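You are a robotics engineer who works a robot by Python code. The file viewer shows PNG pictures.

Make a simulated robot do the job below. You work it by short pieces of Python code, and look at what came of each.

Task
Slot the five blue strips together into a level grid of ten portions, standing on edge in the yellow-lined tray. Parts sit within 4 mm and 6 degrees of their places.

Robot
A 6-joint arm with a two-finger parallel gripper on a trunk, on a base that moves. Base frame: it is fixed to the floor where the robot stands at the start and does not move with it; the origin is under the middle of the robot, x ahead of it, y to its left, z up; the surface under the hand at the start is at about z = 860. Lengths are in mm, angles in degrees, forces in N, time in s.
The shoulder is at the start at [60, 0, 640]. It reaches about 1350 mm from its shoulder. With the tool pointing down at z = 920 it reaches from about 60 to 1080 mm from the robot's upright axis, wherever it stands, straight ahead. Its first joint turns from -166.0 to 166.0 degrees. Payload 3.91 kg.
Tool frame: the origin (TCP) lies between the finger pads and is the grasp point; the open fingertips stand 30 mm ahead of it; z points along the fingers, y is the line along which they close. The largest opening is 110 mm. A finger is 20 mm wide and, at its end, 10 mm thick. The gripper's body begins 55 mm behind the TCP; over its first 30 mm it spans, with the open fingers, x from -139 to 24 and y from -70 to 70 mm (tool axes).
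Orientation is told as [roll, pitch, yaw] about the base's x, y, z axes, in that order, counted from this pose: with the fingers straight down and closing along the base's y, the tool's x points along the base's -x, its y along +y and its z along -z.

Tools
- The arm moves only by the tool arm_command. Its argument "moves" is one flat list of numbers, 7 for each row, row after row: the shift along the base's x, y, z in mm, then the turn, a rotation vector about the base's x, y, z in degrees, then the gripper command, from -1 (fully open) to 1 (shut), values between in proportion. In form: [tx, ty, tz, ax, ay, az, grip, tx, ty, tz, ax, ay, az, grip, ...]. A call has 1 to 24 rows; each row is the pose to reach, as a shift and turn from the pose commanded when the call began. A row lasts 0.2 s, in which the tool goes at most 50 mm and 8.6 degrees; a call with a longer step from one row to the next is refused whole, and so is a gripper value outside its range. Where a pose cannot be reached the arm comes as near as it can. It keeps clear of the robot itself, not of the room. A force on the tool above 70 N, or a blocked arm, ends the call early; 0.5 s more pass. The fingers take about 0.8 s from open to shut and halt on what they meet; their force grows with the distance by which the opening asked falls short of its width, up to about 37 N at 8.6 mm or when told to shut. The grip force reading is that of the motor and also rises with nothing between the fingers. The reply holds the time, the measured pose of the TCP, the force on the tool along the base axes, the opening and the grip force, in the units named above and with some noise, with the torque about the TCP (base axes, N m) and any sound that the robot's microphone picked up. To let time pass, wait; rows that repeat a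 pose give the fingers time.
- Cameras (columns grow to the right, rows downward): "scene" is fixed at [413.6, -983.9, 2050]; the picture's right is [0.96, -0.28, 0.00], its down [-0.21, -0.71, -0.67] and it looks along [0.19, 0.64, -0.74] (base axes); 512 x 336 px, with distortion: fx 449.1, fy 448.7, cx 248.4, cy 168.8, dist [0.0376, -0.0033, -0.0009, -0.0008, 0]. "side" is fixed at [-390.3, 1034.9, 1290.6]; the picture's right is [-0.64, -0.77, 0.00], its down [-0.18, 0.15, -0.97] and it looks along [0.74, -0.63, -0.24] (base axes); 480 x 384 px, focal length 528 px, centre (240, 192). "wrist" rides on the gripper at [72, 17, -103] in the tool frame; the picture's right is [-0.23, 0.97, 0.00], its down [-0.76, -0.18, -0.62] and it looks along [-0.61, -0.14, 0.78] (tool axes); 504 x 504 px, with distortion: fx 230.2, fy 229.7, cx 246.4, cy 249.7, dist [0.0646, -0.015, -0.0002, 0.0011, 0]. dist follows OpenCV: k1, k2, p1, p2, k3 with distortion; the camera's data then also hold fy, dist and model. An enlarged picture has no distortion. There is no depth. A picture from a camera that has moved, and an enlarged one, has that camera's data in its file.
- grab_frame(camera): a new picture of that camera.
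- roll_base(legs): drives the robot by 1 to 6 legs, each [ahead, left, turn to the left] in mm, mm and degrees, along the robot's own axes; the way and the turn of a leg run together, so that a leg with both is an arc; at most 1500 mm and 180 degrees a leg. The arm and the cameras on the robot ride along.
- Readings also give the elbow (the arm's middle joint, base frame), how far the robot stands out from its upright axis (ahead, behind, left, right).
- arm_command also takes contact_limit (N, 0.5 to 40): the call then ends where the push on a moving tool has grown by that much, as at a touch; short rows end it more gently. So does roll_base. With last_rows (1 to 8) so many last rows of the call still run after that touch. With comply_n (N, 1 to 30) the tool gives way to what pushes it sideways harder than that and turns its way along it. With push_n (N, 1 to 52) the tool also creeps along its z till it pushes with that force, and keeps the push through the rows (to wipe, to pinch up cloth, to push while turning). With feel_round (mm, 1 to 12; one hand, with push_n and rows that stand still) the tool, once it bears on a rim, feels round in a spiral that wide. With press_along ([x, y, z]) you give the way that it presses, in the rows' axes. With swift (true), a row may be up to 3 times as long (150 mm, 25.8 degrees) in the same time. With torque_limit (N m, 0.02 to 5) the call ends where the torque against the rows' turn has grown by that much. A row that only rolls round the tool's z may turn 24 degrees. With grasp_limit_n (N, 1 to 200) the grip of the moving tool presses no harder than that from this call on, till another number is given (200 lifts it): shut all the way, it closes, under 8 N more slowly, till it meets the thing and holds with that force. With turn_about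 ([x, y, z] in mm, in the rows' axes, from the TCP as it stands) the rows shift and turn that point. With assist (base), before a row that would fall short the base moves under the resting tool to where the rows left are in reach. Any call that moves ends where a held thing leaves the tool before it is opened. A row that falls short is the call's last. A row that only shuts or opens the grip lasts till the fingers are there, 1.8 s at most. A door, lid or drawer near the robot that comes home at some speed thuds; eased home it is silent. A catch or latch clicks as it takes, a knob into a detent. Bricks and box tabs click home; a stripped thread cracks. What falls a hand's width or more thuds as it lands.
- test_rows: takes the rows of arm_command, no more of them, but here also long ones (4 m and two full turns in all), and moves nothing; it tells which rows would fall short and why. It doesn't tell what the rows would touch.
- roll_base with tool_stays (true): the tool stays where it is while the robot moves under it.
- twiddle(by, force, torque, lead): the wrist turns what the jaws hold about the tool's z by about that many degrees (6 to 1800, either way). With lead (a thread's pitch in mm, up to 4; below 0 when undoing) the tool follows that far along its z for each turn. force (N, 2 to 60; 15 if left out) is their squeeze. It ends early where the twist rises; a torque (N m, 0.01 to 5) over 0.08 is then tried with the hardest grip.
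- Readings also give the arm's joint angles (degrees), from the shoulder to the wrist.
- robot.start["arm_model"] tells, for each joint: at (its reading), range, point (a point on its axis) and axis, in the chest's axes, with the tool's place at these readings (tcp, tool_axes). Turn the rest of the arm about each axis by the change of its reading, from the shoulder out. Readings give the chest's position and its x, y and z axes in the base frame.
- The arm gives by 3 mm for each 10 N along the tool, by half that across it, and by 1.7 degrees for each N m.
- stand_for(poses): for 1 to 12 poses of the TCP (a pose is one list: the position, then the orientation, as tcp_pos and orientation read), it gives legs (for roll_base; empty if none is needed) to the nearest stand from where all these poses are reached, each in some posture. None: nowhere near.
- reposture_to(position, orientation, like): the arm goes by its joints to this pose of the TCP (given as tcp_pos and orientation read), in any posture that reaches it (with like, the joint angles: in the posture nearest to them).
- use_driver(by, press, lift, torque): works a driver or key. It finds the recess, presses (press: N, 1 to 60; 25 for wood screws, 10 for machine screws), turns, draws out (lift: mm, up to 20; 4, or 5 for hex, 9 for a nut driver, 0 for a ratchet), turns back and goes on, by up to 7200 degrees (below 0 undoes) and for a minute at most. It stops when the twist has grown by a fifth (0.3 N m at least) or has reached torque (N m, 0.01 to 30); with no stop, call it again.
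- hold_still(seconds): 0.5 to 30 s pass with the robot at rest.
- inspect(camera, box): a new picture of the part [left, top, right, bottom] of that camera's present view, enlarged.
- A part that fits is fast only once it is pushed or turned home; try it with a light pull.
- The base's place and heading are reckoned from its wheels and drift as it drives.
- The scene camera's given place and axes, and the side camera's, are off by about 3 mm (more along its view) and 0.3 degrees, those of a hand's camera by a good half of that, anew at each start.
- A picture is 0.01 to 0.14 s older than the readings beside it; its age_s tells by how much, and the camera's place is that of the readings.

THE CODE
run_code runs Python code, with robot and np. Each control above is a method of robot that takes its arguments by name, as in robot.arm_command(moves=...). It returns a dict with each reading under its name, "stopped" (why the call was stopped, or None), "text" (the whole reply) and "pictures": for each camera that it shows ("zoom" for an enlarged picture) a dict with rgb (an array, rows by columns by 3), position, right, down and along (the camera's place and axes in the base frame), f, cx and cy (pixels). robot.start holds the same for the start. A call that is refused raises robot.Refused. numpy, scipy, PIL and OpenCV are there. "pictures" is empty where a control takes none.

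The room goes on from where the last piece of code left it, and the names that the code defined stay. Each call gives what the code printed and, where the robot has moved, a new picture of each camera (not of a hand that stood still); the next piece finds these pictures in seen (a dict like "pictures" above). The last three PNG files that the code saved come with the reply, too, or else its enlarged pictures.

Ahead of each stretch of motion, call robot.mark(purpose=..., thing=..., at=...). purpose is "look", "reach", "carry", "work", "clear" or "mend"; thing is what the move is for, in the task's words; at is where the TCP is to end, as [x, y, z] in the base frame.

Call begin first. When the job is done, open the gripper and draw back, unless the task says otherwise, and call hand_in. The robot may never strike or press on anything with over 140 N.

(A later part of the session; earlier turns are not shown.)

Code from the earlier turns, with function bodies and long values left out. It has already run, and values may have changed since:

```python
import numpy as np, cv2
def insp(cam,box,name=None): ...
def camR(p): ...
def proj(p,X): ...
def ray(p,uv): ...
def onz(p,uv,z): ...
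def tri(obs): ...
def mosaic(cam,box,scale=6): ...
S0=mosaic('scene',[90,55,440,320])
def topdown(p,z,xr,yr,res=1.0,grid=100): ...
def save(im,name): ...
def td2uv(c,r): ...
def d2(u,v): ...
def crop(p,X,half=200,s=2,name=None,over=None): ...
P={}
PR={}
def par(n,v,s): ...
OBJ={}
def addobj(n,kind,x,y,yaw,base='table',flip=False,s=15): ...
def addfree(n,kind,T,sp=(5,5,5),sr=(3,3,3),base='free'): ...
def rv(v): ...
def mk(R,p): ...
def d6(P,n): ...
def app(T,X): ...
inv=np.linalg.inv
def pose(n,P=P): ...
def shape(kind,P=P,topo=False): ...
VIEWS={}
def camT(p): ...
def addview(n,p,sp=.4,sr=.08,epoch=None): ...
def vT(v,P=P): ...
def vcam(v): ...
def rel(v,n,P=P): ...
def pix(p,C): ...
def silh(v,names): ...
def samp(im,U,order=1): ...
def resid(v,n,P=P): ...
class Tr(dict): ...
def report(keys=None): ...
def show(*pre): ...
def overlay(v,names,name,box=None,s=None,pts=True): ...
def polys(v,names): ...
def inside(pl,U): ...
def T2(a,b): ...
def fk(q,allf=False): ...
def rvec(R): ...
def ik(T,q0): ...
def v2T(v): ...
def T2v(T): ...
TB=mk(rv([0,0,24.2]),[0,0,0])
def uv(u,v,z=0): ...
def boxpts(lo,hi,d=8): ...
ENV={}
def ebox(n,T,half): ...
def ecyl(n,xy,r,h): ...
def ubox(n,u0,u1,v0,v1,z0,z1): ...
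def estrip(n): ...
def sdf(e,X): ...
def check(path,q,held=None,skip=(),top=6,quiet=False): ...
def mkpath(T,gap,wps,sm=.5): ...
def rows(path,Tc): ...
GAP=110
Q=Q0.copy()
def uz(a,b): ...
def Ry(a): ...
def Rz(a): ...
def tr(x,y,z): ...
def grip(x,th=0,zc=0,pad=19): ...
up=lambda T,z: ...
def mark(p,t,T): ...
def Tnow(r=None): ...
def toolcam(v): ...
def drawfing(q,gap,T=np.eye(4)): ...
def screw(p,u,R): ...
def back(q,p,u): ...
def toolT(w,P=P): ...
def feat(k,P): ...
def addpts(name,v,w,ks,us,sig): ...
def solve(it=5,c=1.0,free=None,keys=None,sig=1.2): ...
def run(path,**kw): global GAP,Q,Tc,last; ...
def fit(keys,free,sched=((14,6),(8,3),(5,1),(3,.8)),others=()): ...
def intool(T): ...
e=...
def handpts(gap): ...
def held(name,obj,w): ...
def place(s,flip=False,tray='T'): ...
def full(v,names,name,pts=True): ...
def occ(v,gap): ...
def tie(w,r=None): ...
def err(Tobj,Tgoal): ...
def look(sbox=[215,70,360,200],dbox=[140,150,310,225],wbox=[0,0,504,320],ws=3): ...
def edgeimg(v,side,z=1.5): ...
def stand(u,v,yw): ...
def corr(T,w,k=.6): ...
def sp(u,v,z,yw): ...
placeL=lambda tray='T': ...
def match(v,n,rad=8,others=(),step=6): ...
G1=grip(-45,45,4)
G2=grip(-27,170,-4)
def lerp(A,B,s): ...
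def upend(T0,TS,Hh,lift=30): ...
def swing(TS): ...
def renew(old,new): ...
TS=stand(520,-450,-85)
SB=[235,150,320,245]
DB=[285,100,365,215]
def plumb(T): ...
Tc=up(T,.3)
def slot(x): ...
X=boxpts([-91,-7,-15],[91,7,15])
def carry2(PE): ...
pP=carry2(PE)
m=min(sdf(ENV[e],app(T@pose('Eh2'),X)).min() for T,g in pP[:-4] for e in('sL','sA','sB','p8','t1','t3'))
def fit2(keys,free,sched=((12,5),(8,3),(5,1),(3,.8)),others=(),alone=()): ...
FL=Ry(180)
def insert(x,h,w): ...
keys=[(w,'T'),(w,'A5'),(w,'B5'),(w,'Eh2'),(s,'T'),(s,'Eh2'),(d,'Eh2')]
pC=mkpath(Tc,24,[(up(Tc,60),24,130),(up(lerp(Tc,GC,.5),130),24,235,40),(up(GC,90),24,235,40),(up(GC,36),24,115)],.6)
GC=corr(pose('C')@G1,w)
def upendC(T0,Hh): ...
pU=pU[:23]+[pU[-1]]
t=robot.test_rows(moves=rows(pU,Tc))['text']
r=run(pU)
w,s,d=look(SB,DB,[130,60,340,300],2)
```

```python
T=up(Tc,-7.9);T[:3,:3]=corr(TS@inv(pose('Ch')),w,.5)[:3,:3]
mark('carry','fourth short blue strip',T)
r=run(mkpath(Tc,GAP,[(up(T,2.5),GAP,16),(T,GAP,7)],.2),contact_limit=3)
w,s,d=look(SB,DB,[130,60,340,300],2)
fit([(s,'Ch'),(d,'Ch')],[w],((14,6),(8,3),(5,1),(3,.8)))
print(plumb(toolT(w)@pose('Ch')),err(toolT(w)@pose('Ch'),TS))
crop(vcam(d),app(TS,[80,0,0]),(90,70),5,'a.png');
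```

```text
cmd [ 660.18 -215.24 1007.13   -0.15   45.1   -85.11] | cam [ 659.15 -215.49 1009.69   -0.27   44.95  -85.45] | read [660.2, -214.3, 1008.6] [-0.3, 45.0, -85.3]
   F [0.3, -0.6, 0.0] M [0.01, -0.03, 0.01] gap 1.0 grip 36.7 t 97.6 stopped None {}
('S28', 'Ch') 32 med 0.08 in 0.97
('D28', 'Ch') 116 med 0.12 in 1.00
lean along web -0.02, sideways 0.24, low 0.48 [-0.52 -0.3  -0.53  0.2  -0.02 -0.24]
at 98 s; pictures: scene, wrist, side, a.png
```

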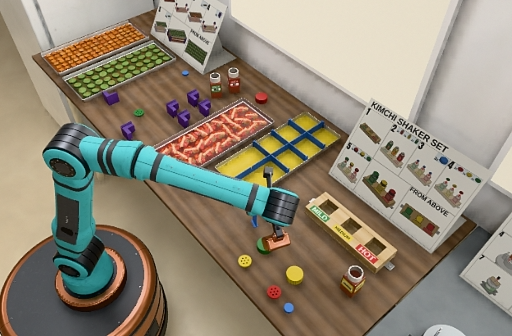

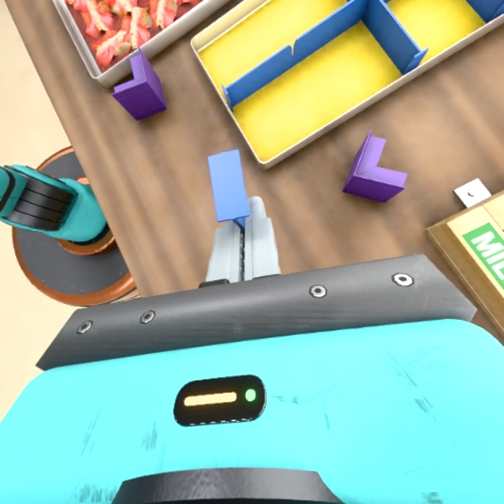

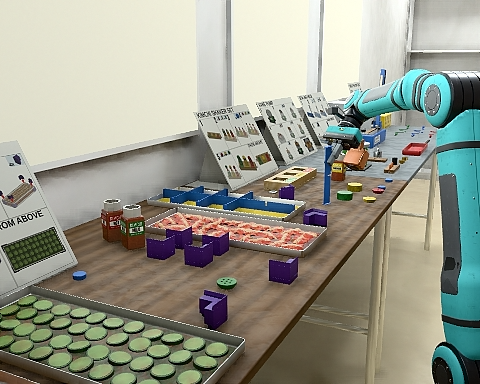

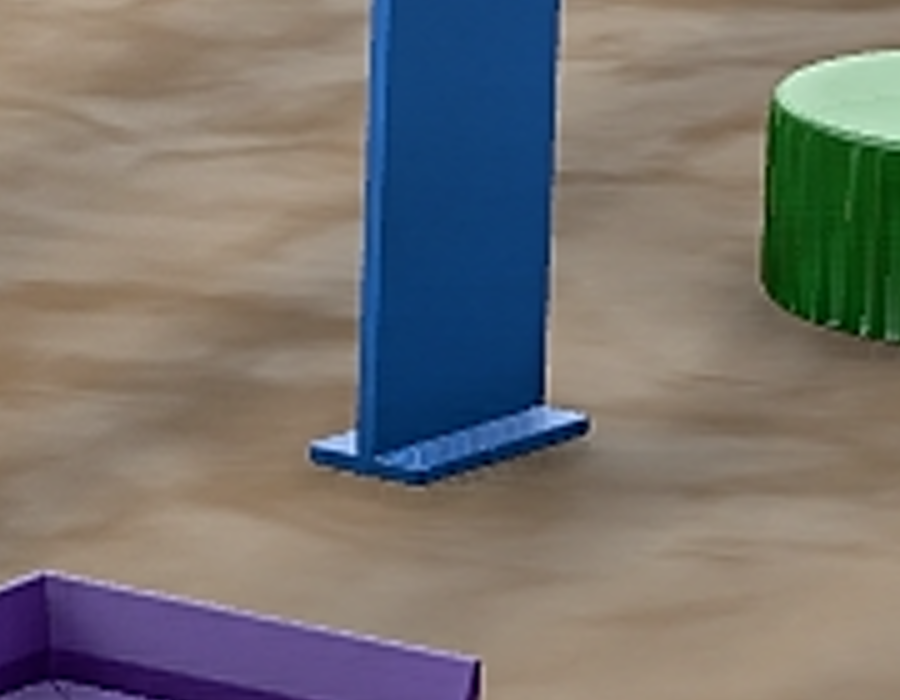

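```python
T=up(Tc,-.7)
r=run([(T,GAP)])
mark('clear','fourth short blue strip',Tc)
r=run([(Tc,14)])
addfree('Cs','s',up(toolT(w)@pose('Ch'),-.4),(.3,4,4),(1,1,3))
w,s,d=look(SB,DB,[130,60,340,300],3)
fit([(s,'Cs'),(d,'Cs')],['Cs'],((14,6),(8,3),(5,1),(3,.8)))
print(plumb(pose('Cs')),err(pose('Cs'),TS))
full(w,['Ch'],'a.png')
```

```text
cmd [ 660.18 -215.24 1006.43   -0.15   45.1   -85.11] | cam [ 658.77 -215.21 1009.79   -0.26   44.95  -85.45] | read [659.8, -214.0, 1008.7] [-0.4, 44.9, -85.3]
   F [0.4, 0.0, -0.1] M [0.0, -0.02, 0.01] gap 1.0 grip 36.9 t 97.9 stopped None {}
cmd [ 660.18 -215.24 1006.43   -0.15   45.1   -85.11] | cam [ 658.29 -215.81 1009.19   -0.3    44.91  -85.41] | read [660.0, -215.1, 1008.1] [-0.5, 45.0, -85.3]
   F [0.0, -0.7, 0.2] M [-0.02, -0.01, -0.03] gap 14.3 grip 0.2 t 98.9 stopped None {'mean force': [0.08, 0.03, -0.17]}
('S29', 'Cs') 32 med 0.12 in 0.94
('D29', 'Cs') 118 med 0.09 in 0.99
lean along web -0.06, sideways -0.04, low 0.13 [-0.15 -1.22 -1.04  0.06 -0.06  0.04]
at 99 s; pictures: scene, wrist, side, a.png
```

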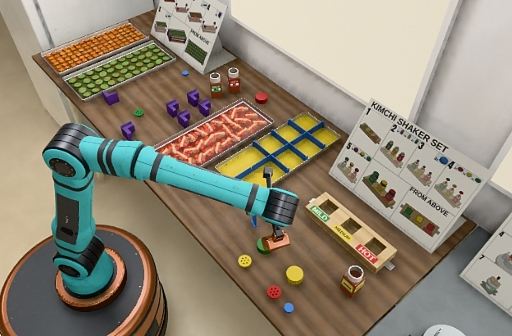

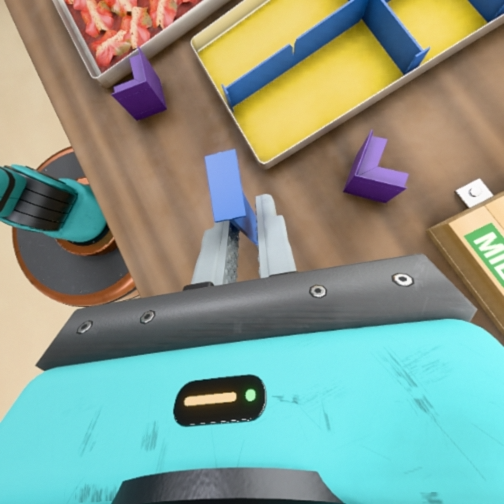

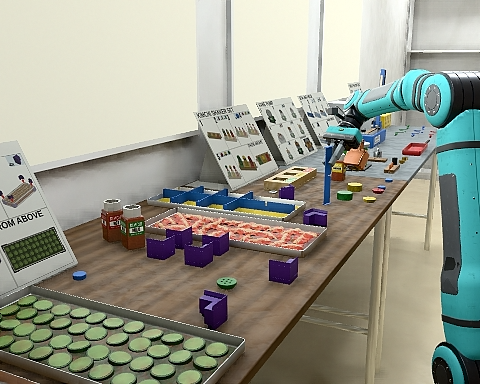

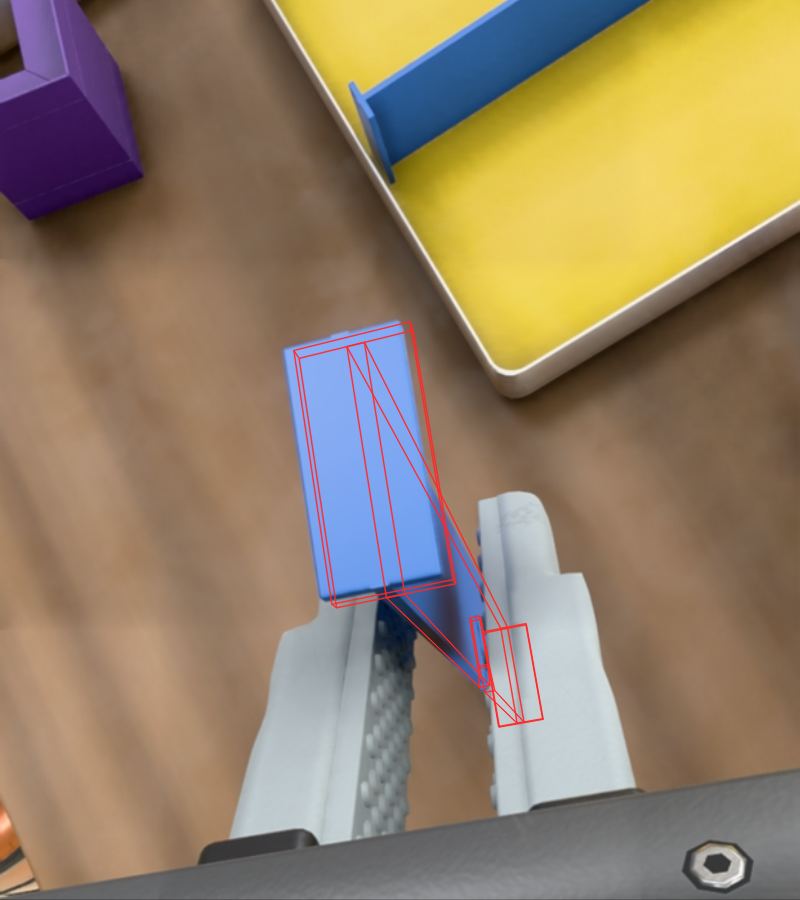

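```python
TE=pose('Cs')
ebox('sC',TE,[P['Ls']/2,1,15]);ebox('fl',TE@tr(-P['Ls']/2+1,0,0),[1,7,15])
pS=mkpath(Tc,36,[(T,36,100,30) for T in swing(TE)],.5)
check(pS,Q,top=8);t=robot.test_rows(moves=rows(pS,Tc))['text'];print(t);assert t.startswith('every') and len(pS)<=24
mark('reach','fourth short blue strip',TE@G2)
r=run(pS)
w,s,d=look(SB,None,[130,0,340,300],4)
fit([(s,'Cs')],['Cs'],((5,1),(3,.8)))
fit([(w,'Cs')],[w],((22,10),(14,6),(8,3),(5,1),(3,.8)))
print(plumb(pose('Cs')));print('strip in tool',err(inv(toolT(w))@pose('Cs'),inv(G2)))
full(s,['Cs'],'b.png')
```

```text
rows 24 ikerr 0.0 qmin [ -3.  -0.  89. -82.  74.  56.] qmax [ 30.  11. 115.  36. 105. 117.] dq [2. 1. 2. 6. 3. 4.]
   fing-fl 10.9@3, fing-sC 15.9@0, cam-sL 22.7@23, body-sC 26.3@12, body-fl 26.3@12, cam-t3 27.2@23, cam-table 37.5@23, cam-t1 54.6@23
every row is in reach
cmd [ 655.48 -173.7   980.77    0.22  -80.06  -85.28] | cam [ 654.39 -173.1   981.6     0.99  -80.12  -85.9 ] | read [655.2, -173.8, 981.8] [0.2, -80.0, -85.4]
   F [0.4, -0.1, 0.3] M [-0.01, -0.02, 0.0] gap 36.1 grip 0.0 t 104.7 stopped None {}
('S30', 'Cs') 99 med 0.07 in 1.00
('W30', 'Cs') 130 med 0.15 in 1.00
lean along web 0.03, sideways -0.01, low 0.10
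strip in tool [ 0.87  0.19  0.1   0.27  0.14 -0.08]
at 105 s; pictures: scene, wrist, side, b.png
```

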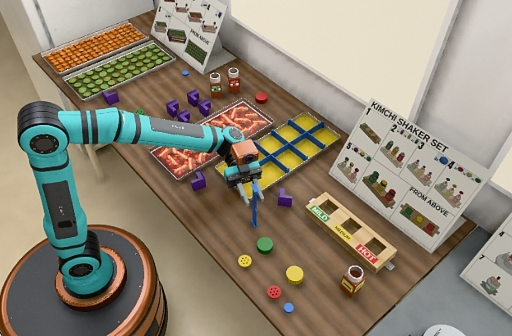

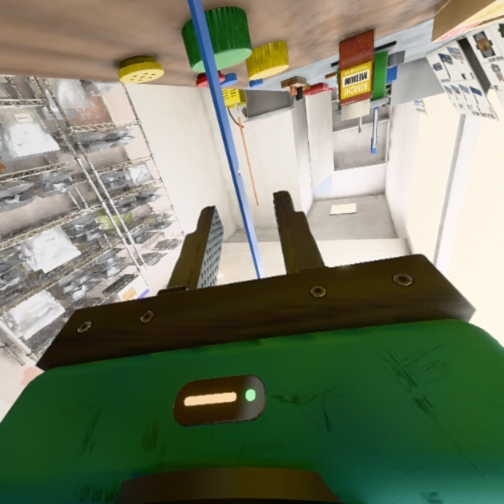

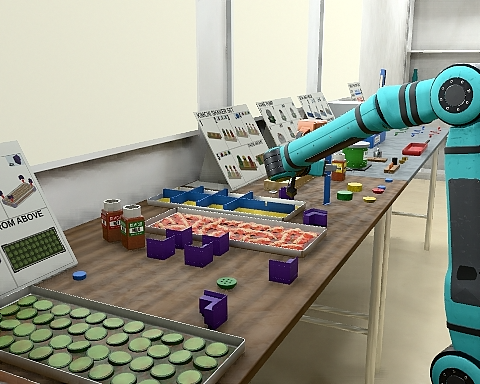

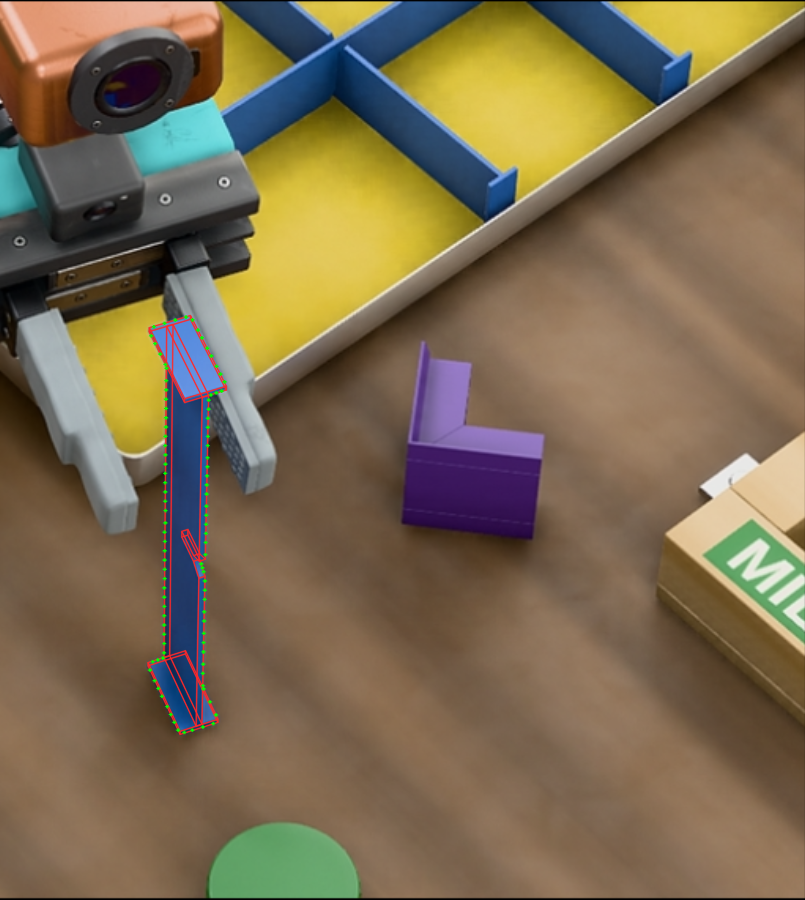

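```python
c=vcam(s);k=VIEWS[s]['rgb'].shape[0]/900;b=onz(c,np.array([532,538])*k,860)
hs_=np.arange(30,70,.5);h8=hs_[np.argmin([np.linalg.norm(proj(c,b+[0,0,h])[0]-np.array([543,435])*k) for h in hs_])];print('p8 height',h8);assert h8<55
held('Ch2','Cs',w)
mark('reach','fourth short blue strip',Tc)
r=run([(Tc,.6)])
w,s,d=look(SB,None,[130,0,340,300],4);wC=w
fit([(w,'Ch2'),(s,'Ch2')],['Ch2',w],((14,6),(8,3),(5,1),(3,.8)));e=err(pose('Ch2'),inv(G2));print(e);assert abs(e).max()<3 and r['finger_gap']>.4
ENV.pop('sC');ENV.pop('fl')
def slot(x): return pose('L6')@tr(x*P['pitch'],0,0)@Rz(-90)@Ry(180)
PC=slot(-1.5)@inv(pose('Ch2'))
pP=carry2(PC)
check(pP[:-4],Q,('s',pose('Ch2')),top=8);t=robot.test_rows(moves=rows(pP,Tc))['text'];assert t.startswith('every')
m=min(sdf(ENV[e],app(T@pose('Ch2'),X)).min() for T,g in pP[:-4] for e in('sL','sA','sB','p8','t1','t3'));assert m>18,m
mark('carry','fourth short blue strip',PC)
r=run(pP)
w,s,d=look()
keys=[(w,'T'),(w,'L6'),(w,'E5'),(w,'B6'),(w,'Ch2'),(s,'T'),(s,'Ch2'),(s,'L6'),(d,'Ch2'),(d,'L6'),(wC,'Ch2')]
fit2(keys,[w,'Ch2'],others=['A6','B6','E5'],alone=[wC])
print('in hand',err(pose('Ch2'),inv(G2)))
print('strip vs slot',err(toolT(w)@pose('Ch2')@FL,slot(-1.5)@FL))
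full(w,['Ch2','E5','B6','L6','T'],'a.png');overlay(s,['Ch2','L6','T'],'b.png');overlay(d,['Ch2','L6'],'c.png')
```

```text
p8 height 58.0
Traceback (most recent call last):
  File "code63", line 3, in <module>
    hs_=np.arange(30,70,.5);h8=hs_[np.argmin([np.linalg.norm(proj(c,b+[0,0,h])[0]-np.array([543,435])*k) for h in hs_])];print('p8 height',h8);assert h8<55
                                                                                                                                                      ^^^^^
AssertionError
at 105 s; pictures: none, as the robot has not moved
```

```python
cs=np.array([app(inv(TB),onz(c,np.array(u)*k,918)) for u in[(423,343),(408,444),(543,452)]]);print(cs)
ubox('p8',cs[:,0].min()-3,cs[:,0].max()+3,cs[:,1].min()-8,cs[:,1].max()+8,860,918)
check([(pose('L6')@tr(-135,0,0)@Rz(-90)@Ry(180)@G2,26)],np.array([4,9,98,9,78,59.]));
```

```text
[[ 651.51 -421.88  918.  ]
 [ 617.53 -451.02  918.  ]
 [ 650.02 -483.07  918.  ]]
rows 1 ikerr 0.0 qmin [ 4.  9. 97.  9. 78. 60.] qmax [ 4.  9. 97.  9. 78. 60.] dq 
   orange-p8 8.5@0, fing-table 10.1@0, fing-sL 14.3@0, fing-t1 58.7@0, fing-sB 60.0@0, orange-t1 65.5@0
at 105 s; pictures: none, as the robot has not moved
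```

```python
held('Ch2','Cs',w)
mark('reach','fourth short blue strip',Tc)
r=run([(Tc,.6)])
w,s,d=look(SB,None,[130,0,340,300],4);wC=w
fit([(w,'Ch2'),(s,'Ch2')],['Ch2',w],((14,6),(8,3),(5,1),(3,.8)));e=err(pose('Ch2'),inv(G2));print(e);assert abs(e).max()<3 and r['finger_gap']>.4
ENV.pop('sC');ENV.pop('fl')
def slot(x): return pose('L6')@tr(x*P['pitch'],0,0)@Rz(-90)@Ry(180)
PC=slot(-1.5)@inv(pose('Ch2'))
pP=carry2(PC)
check(pP[:-4],Q,('s',pose('Ch2')),top=8);t=robot.test_rows(moves=rows(pP,Tc))['text'];assert t.startswith('every')
m=min(sdf(ENV[e],app(T@pose('Ch2'),X)).min() for T,g in pP[:-4] for e in('sL','sA','sB','p8','t1','t3'));assert m>18,m
mark('carry','fourth short blue strip',PC)
r=run(pP)
w,s,d=look()
keys=[(w,'T'),(w,'L6'),(w,'E5'),(w,'B6'),(w,'Ch2'),(s,'T'),(s,'Ch2'),(s,'L6'),(d,'Ch2'),(d,'L6'),(wC,'Ch2')]
fit2(keys,[w,'Ch2'],others=['A6','B6','E5'],alone=[wC])
print('in hand',err(pose('Ch2'),inv(G2)))
print('strip vs slot',err(toolT(w)@pose('Ch2')@FL,slot(-1.5)@FL))
full(w,['Ch2','E5','B6','L6','T'],'a.png');overlay(s,['Ch2','L6','T'],'b.png');overlay(d,['Ch2','L6'],'c.png')
```

```text
cmd [ 655.48 -173.7   980.77    0.22  -80.06  -85.28] | cam [ 654.44 -172.99  981.53    0.71  -80.12  -85.62] | read [655.2, -173.6, 981.7] [-0.1, -80.1, -85.1]
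   F [-0.4, -0.1, -0.3] M [-0.02, -0.03, 0.01] gap 0.9 grip 37.0 t 105.2 stopped None {'mean force': [0.09, 0.34, -0.19]}
('W31', 'Ch2') 106 med 0.21 in 0.99
('S31', 'Ch2') 90 med 0.08 in 1.00
[0.62 0.14 0.28 0.27 0.16 0.04]
rows 15 ikerr 0.0 qmin [ -4.   0.  91. -82.  79.  63.] qmax [  3.   7. 115.   3.  84. 117.] dq [1. 1. 3. 8. 2. 5.]
   held-table 4.2@0, cam-sL 25.6@0, cam-t3 31.1@0, held-t1 39.0@6, held-t3 39.7@6, held-sL 40.0@10, cam-table 42.5@0, held-p8 48.2@14
cmd [721.9  -15.46 937.73   0.27   9.84 -65.72] | cam [721.22 -16.9  939.07   0.43   9.64 -65.5 ] | read [723.2, -16.0, 938.0] [0.4, 9.6, -65.5]
   F [-0.2, 0.0, -0.2] M [-0.01, -0.02, 0.03] gap 0.9 grip 36.9 t 109.5 stopped None {}
('W32', 'T') 96 med 0.20 in 1.00
('W32', 'L6') 164 med 0.17 in 1.00
('W32', 'E5') 52 med 0.14 in 1.00
('W32', 'B6') 133 med 0.11 in 1.00
('W32', 'Ch2') 103 med 0.41 in 0.99
('S32', 'T') 126 med 0.09 in 1.00
('S32', 'Ch2') 76 med 0.11 in 1.00
('S32', 'L6') 150 med 0.06 in 1.00
('D32', 'Ch2') 52 med 0.16 in 1.00
('D32', 'L6') 156 med 0.11 in 1.00
('W31', 'Ch2') 105 med 0.32 in 0.99
in hand [ 0.51 -0.04  1.55  0.14  0.18 -0.  ]
strip vs slot [ 0.47 -0.45 36.79  0.27 -0.22  0.24]
at 109 s; pictures: scene, wrist, side, a.png, b.png, c.png
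```

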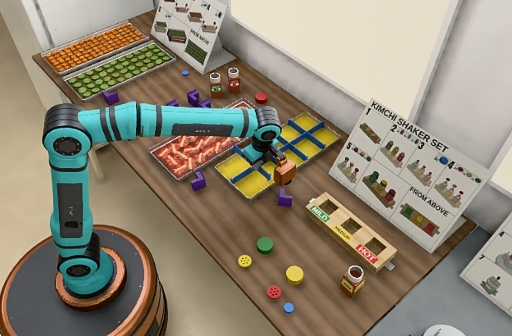

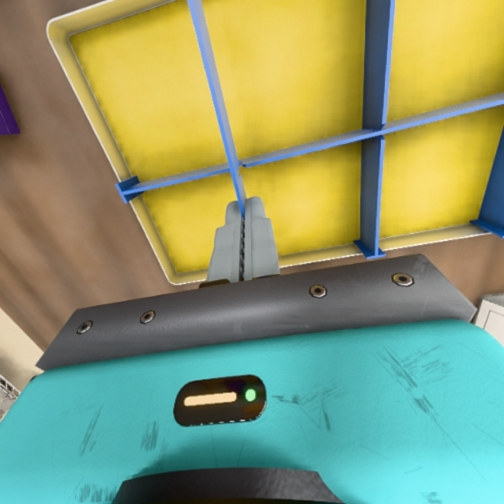

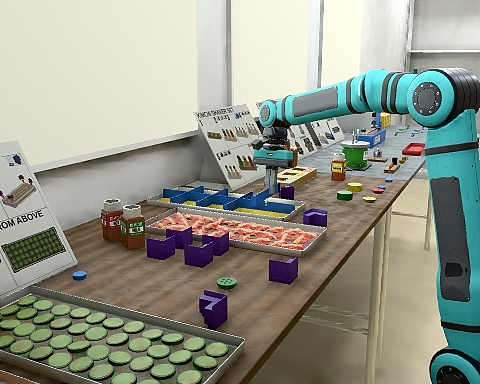

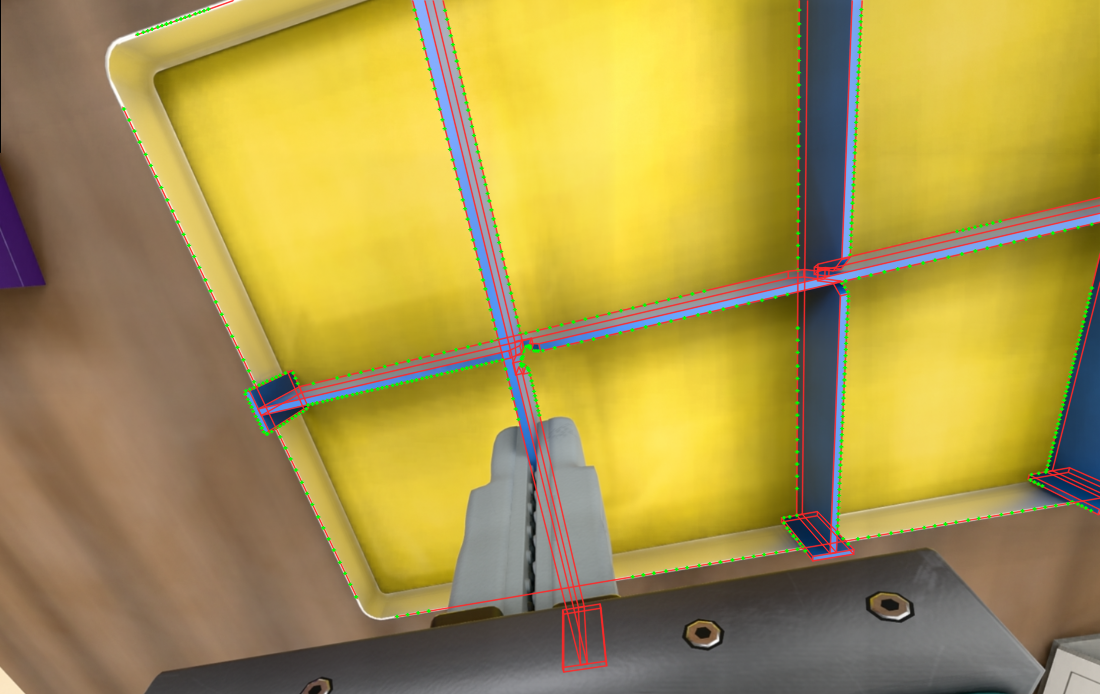

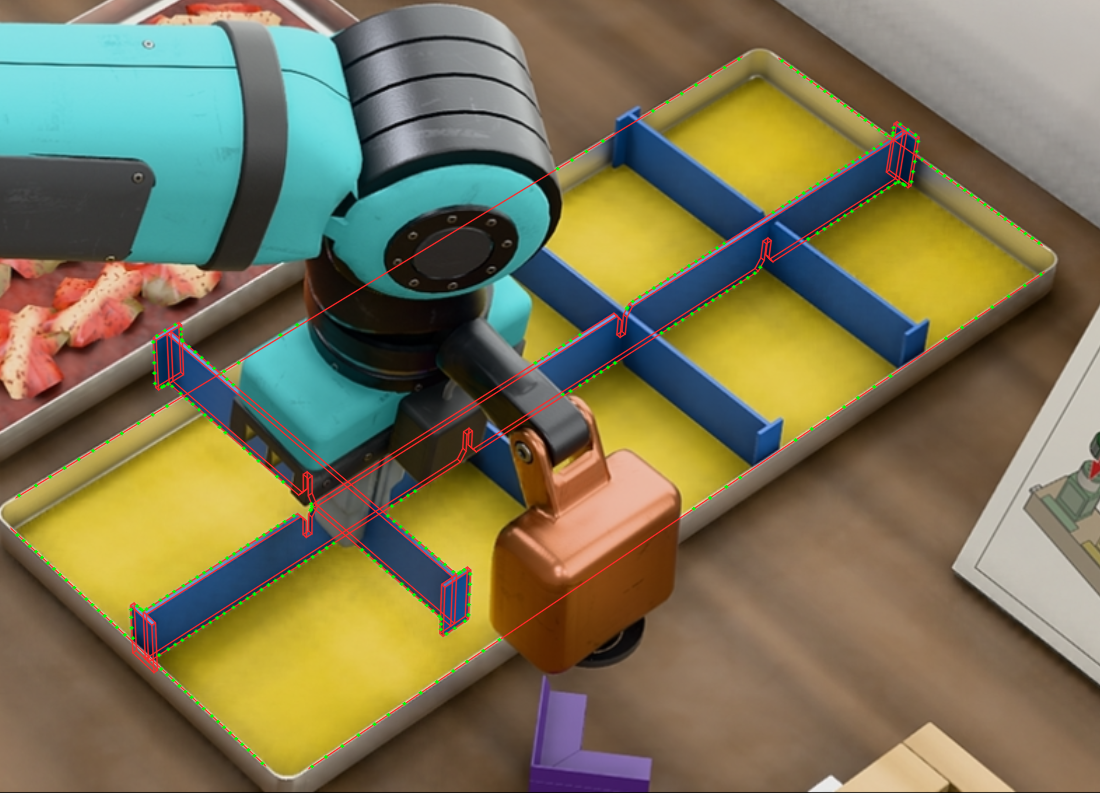

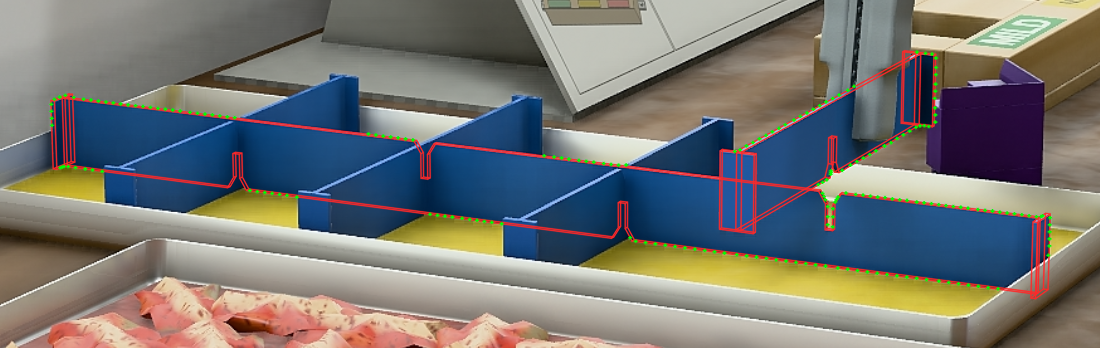

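```python
PC,path=insert(-1.5,'Ch2',w)
mark('work','fourth short blue strip',PC)
r=run(path,contact_limit=5)
w,s,d=look()
keys=[(w,'T'),(w,'B6'),(w,'Ch2'),(s,'T'),(s,'Ch2'),(d,'Ch2')]
fit2(keys,[w],others=['A6','B6','L6','E5'])
print('strip vs slot',err(toolT(w)@pose('Ch2')@FL,slot(-1.5)@FL))
full(w,['Ch2','B6','L6','T'],'a.png',False);save(VIEWS[d]['rgb'],'c.png')
```

```text
cmd [722.1  -15.05 900.43   0.08   9.94 -65.9 ] | cam [721.3  -14.47 903.9    0.16   9.91 -65.86] | read [722.1, -14.6, 901.8] [0.0, 9.8, -65.9]
   F [-0.5, -0.6, 1.6] M [0.0, -0.02, 0.03] gap 0.9 grip 37.0 t 112.4 stopped None {}
('W33', 'T') 40 med 0.03 in 1.00
('W33', 'B6') 118 med 0.07 in 1.00
('W33', 'Ch2') 68 med 0.62 in 1.00
('S33', 'T') 129 med 0.08 in 1.00
('S33', 'Ch2') 66 med 0.24 in 0.98
('D33', 'Ch2') 22 med 0.31 in 0.95
strip vs slot [-0.59  0.13  0.15 -0.05  0.08 -0.07]
at 112 s; pictures: scene, wrist, side, a.png, c.png
```

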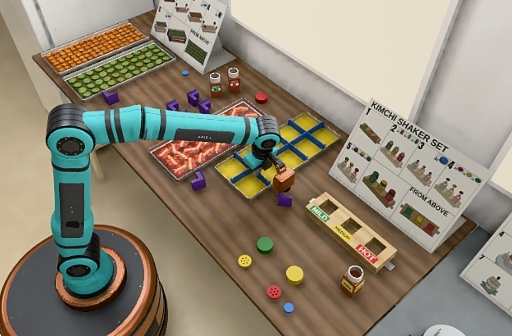

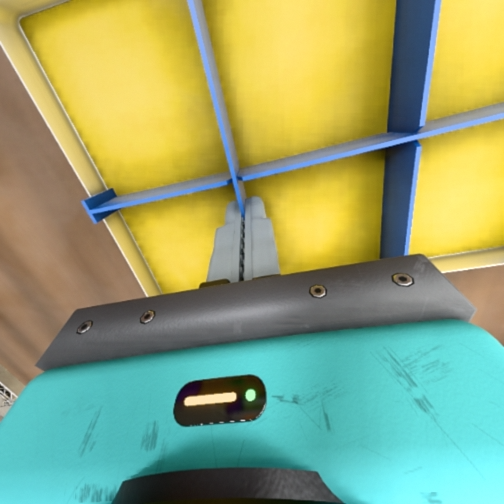

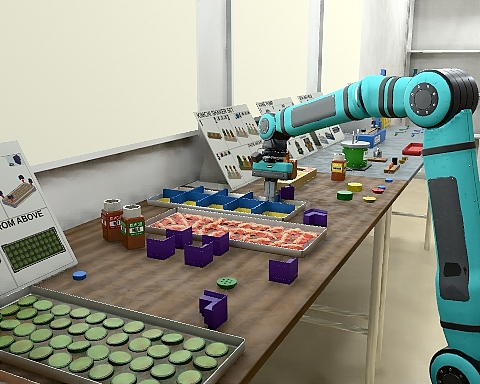

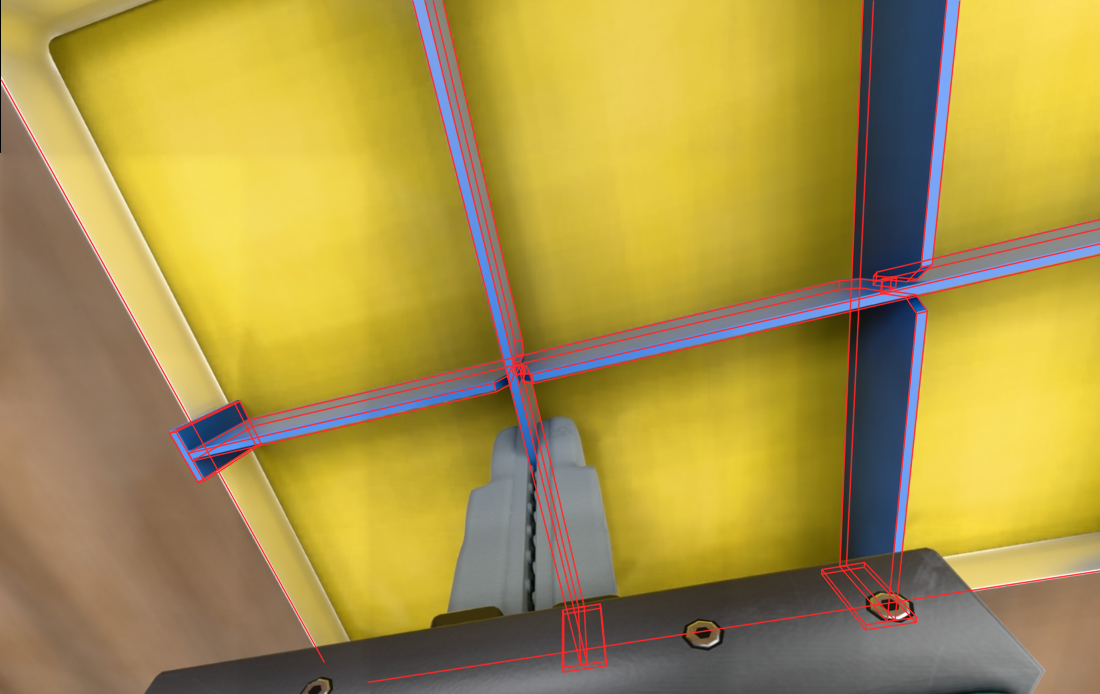

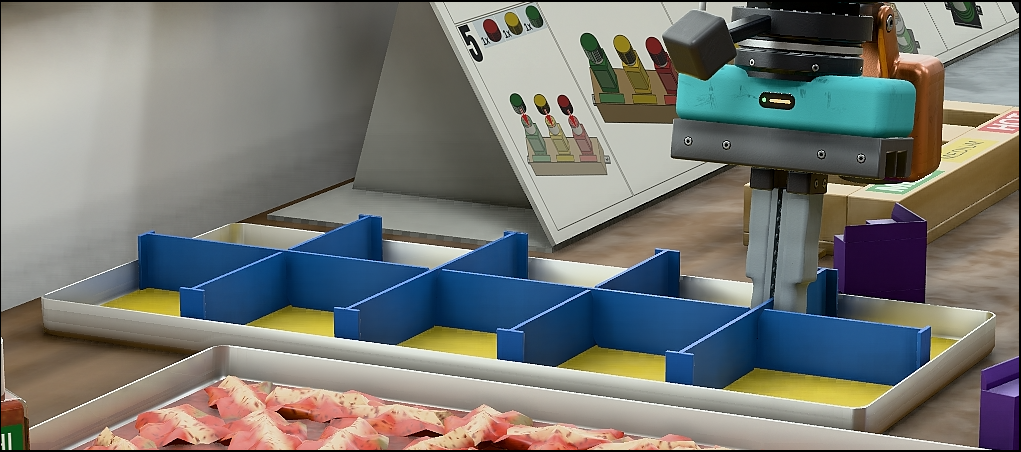

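```python
TF=v2T(np.array([660,60,1090,0,0,-66.]))
mark('clear','fourth short blue strip',TF)
r=run([(Tc,26)])
path=mkpath(Tc,26,[(up(Tc,65),26,130),(TF,26,200)],.5)
path=[(T,26 if T[2,3]<990 else 110) for T,g in path]
check(path,Q)
r=run(path)
w,s,d=look(sbox=[90,55,440,320],dbox=[140,160,310,225])
goal={'Lf':placeL(),'Af':place(135),'Bf':place(-45),'Ef':place(45,True),'Cf':place(-135,True)}
for n,T in goal.items(): addfree(n,'l' if n=='Lf' else 's',T,(4,4,4),(3,3,3))
renew('T','Tf')
keys=[(v,n) for v in(w,s,d) for n in goal]+[(w,'Tf'),(s,'Tf')]
fit2(keys,[w,'Tf',*goal],((8,3),(5,1),(3,.8)))
for n,T in goal.items(): print(n,err(pose(n),T),'top z',app(pose(n),shape(OBJ[n]['kind']))[:,2].max().round(1))
print('tray moved',err(pose('Tf'),pose('T')))
crop(vcam(s),pose('T')[:3,3],(420,310),1.3,'a.png');save(VIEWS[d]['rgb'],'b.png')
df_=np.abs(cv2.GaussianBlur(VIEWS[s]['rgb'],(0,0),1.5).astype(int)-cv2.GaussianBlur(S0['rgb'],(0,0),1.5)).max(2)
save(cv2.resize(np.clip(df_*3,0,255).astype(np.uint8),None,fx=.55,fy=.55,interpolation=cv2.INTER_AREA),'c.png')
```

```text
cmd [722.1  -15.05 900.43   0.08   9.94 -65.9 ] | cam [719.99 -14.43 902.71   0.08   9.92 -65.93] | read [722.7, -14.5, 900.3] [0.0, 9.9, -65.9]
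   F [0.6, -0.9, 0.5] M [0.03, 0.01, -0.01] gap 25.8 grip 0.1 t 113.0 stopped None {'mean force': [0.31, 0.11, 0.75]}
rows 9 ikerr 0.0 qmin [-6.  1. 87.  0. 78. 60.] qmax [ 4.  9. 97.  9. 92. 72.] dq [2. 2. 2. 2. 2. 3.]
   orange-p8 13.1@0, fing-table 14.6@0, fing-sL 14.6@1, fing-t1 59.2@0, fing-sB 60.4@0, fing-t3 67.8@0
cmd [ 660.   60. 1090.    0.    0.  -66.] | cam [ 657.76   60.79 1091.48    0.25    0.11  -65.94] | read [658.9, 61.0, 1091.5] [0.1, 0.1, -66.1]
   F [-0.5, 0.8, 0.3] M [0.04, -0.02, 0.01] gap 109.9 grip 0.1 t 115.4 stopped None {}
('W34', 'Lf') 202 med 0.07 in 1.00
('W34', 'Af') 79 med 0.06 in 1.00
('W34', 'Bf') 86 med 0.11 in 1.00
('W34', 'Ef') 119 med 0.05 in 0.99
('W34', 'Cf') 124 med 0.19 in 0.98
('S34', 'Lf') 190 med 0.10 in 1.00
('S34', 'Af') 91 med 0.07 in 0.99
('S34', 'Bf') 93 med 0.08 in 0.99
('S34', 'Ef') 91 med 0.07 in 1.00
('S34', 'Cf') 97 med 0.17 in 0.99
('D34', 'Lf') 143 med 0.09 in 0.99
('D34', 'Af') 36 med 0.10 in 1.00
('D34', 'Bf') 37 med 0.13 in 0.97
('D34', 'Ef') 36 med 0.09 in 1.00
('D34', 'Cf') 37 med 0.14 in 0.97
('W34', 'Tf') 120 med 0.07 in 1.00
('S34', 'Tf') 150 med 0.11 in 1.00
Lf [ 0.76  0.11  0.07  0.32 -0.01 -0.2 ] top z 893.8
Af [ 0.04  0.29  0.15 -0.06 -0.02  0.09] top z 893.9
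Bf [ 0.01  0.3   0.16 -0.16  0.03  0.02] top z 893.9
Ef [-0.33  0.57 -0.09  0.13 -0.03  0.12] top z 893.8
Cf [ 0.82  1.09  0.   -0.36 -0.04  0.23] top z 893.8
tray moved [ 0.02  0.12  0.    0.    0.   -0.01]
at 115 s; pictures: scene, wrist, side, a.png, b.png, c.png
```

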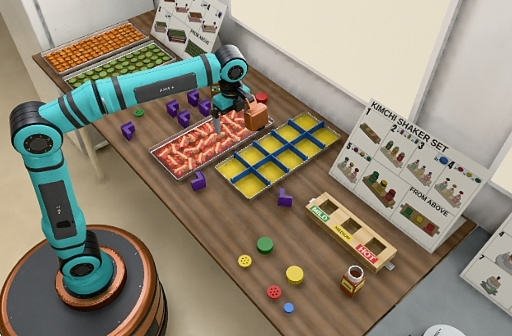

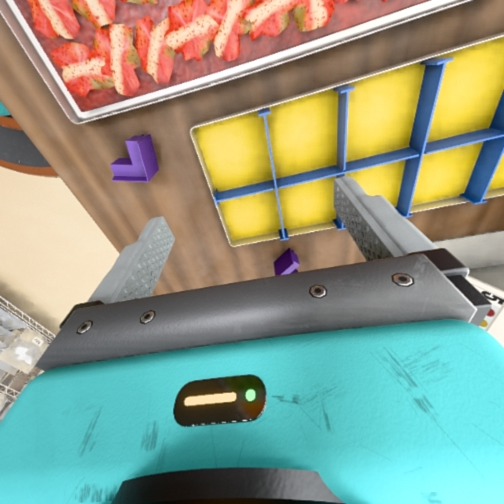

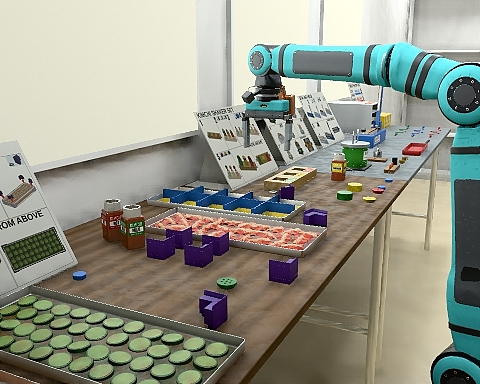

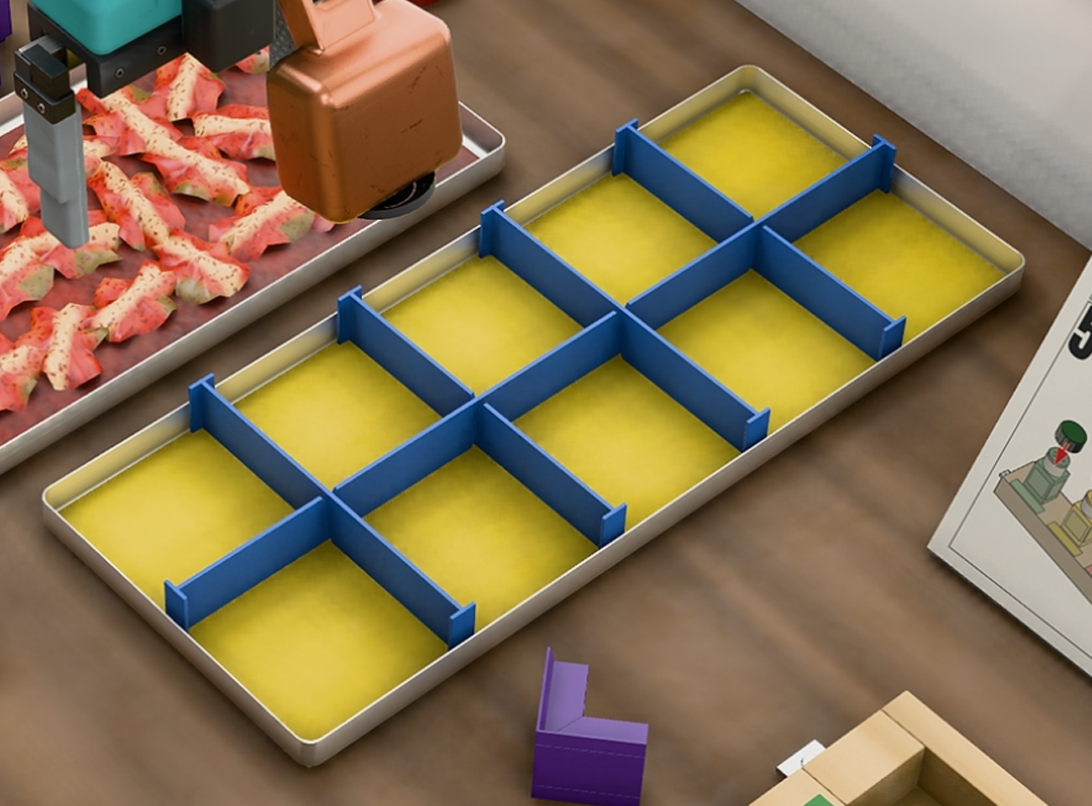

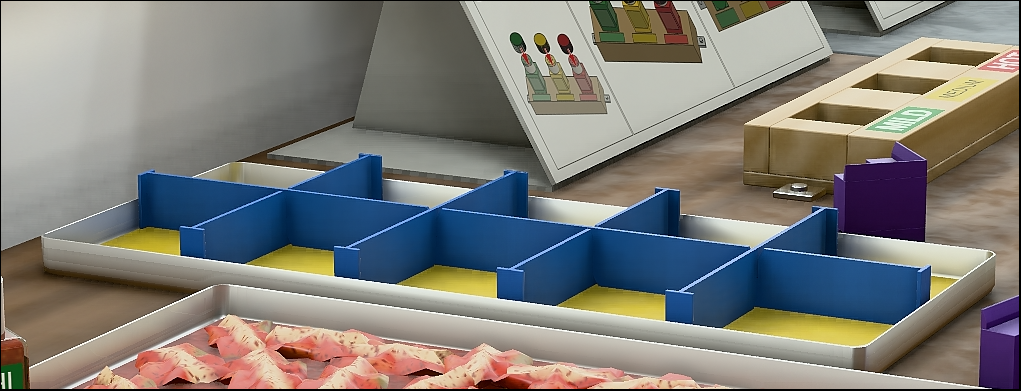

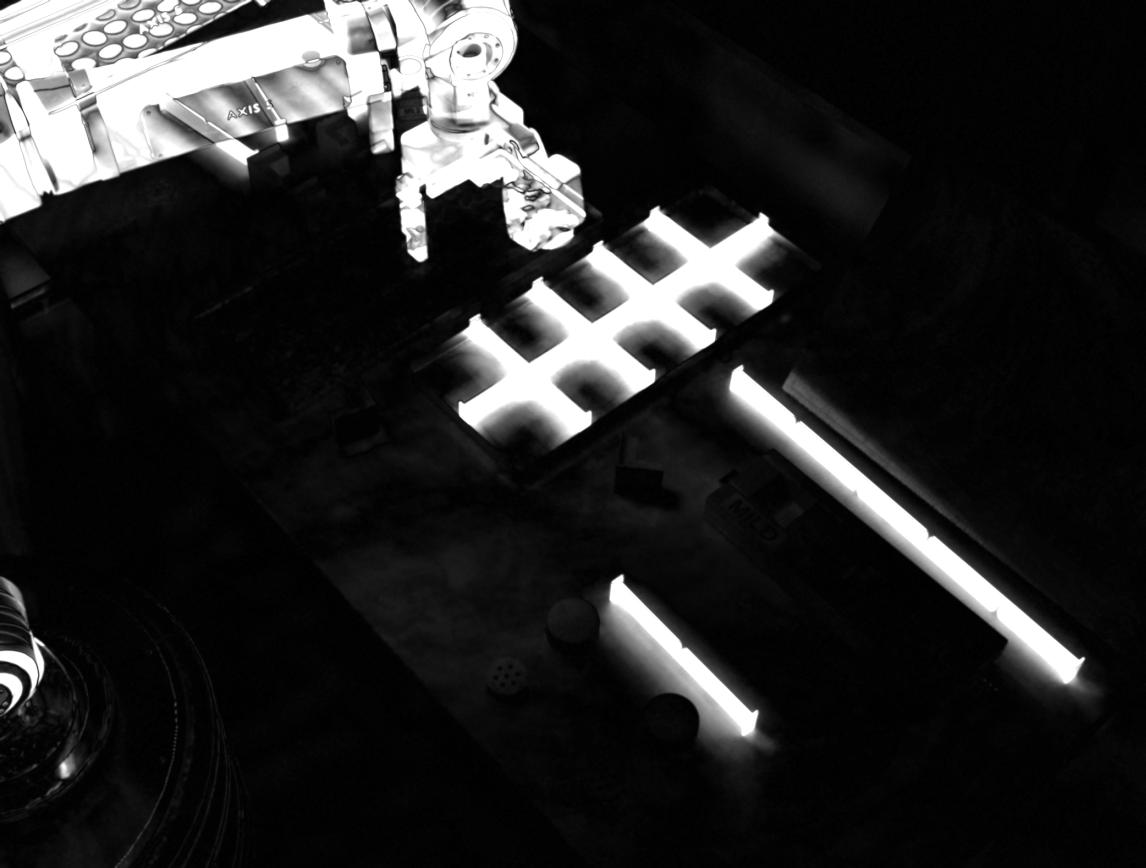

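Request:
hand_in()

```text
Handed in.
```

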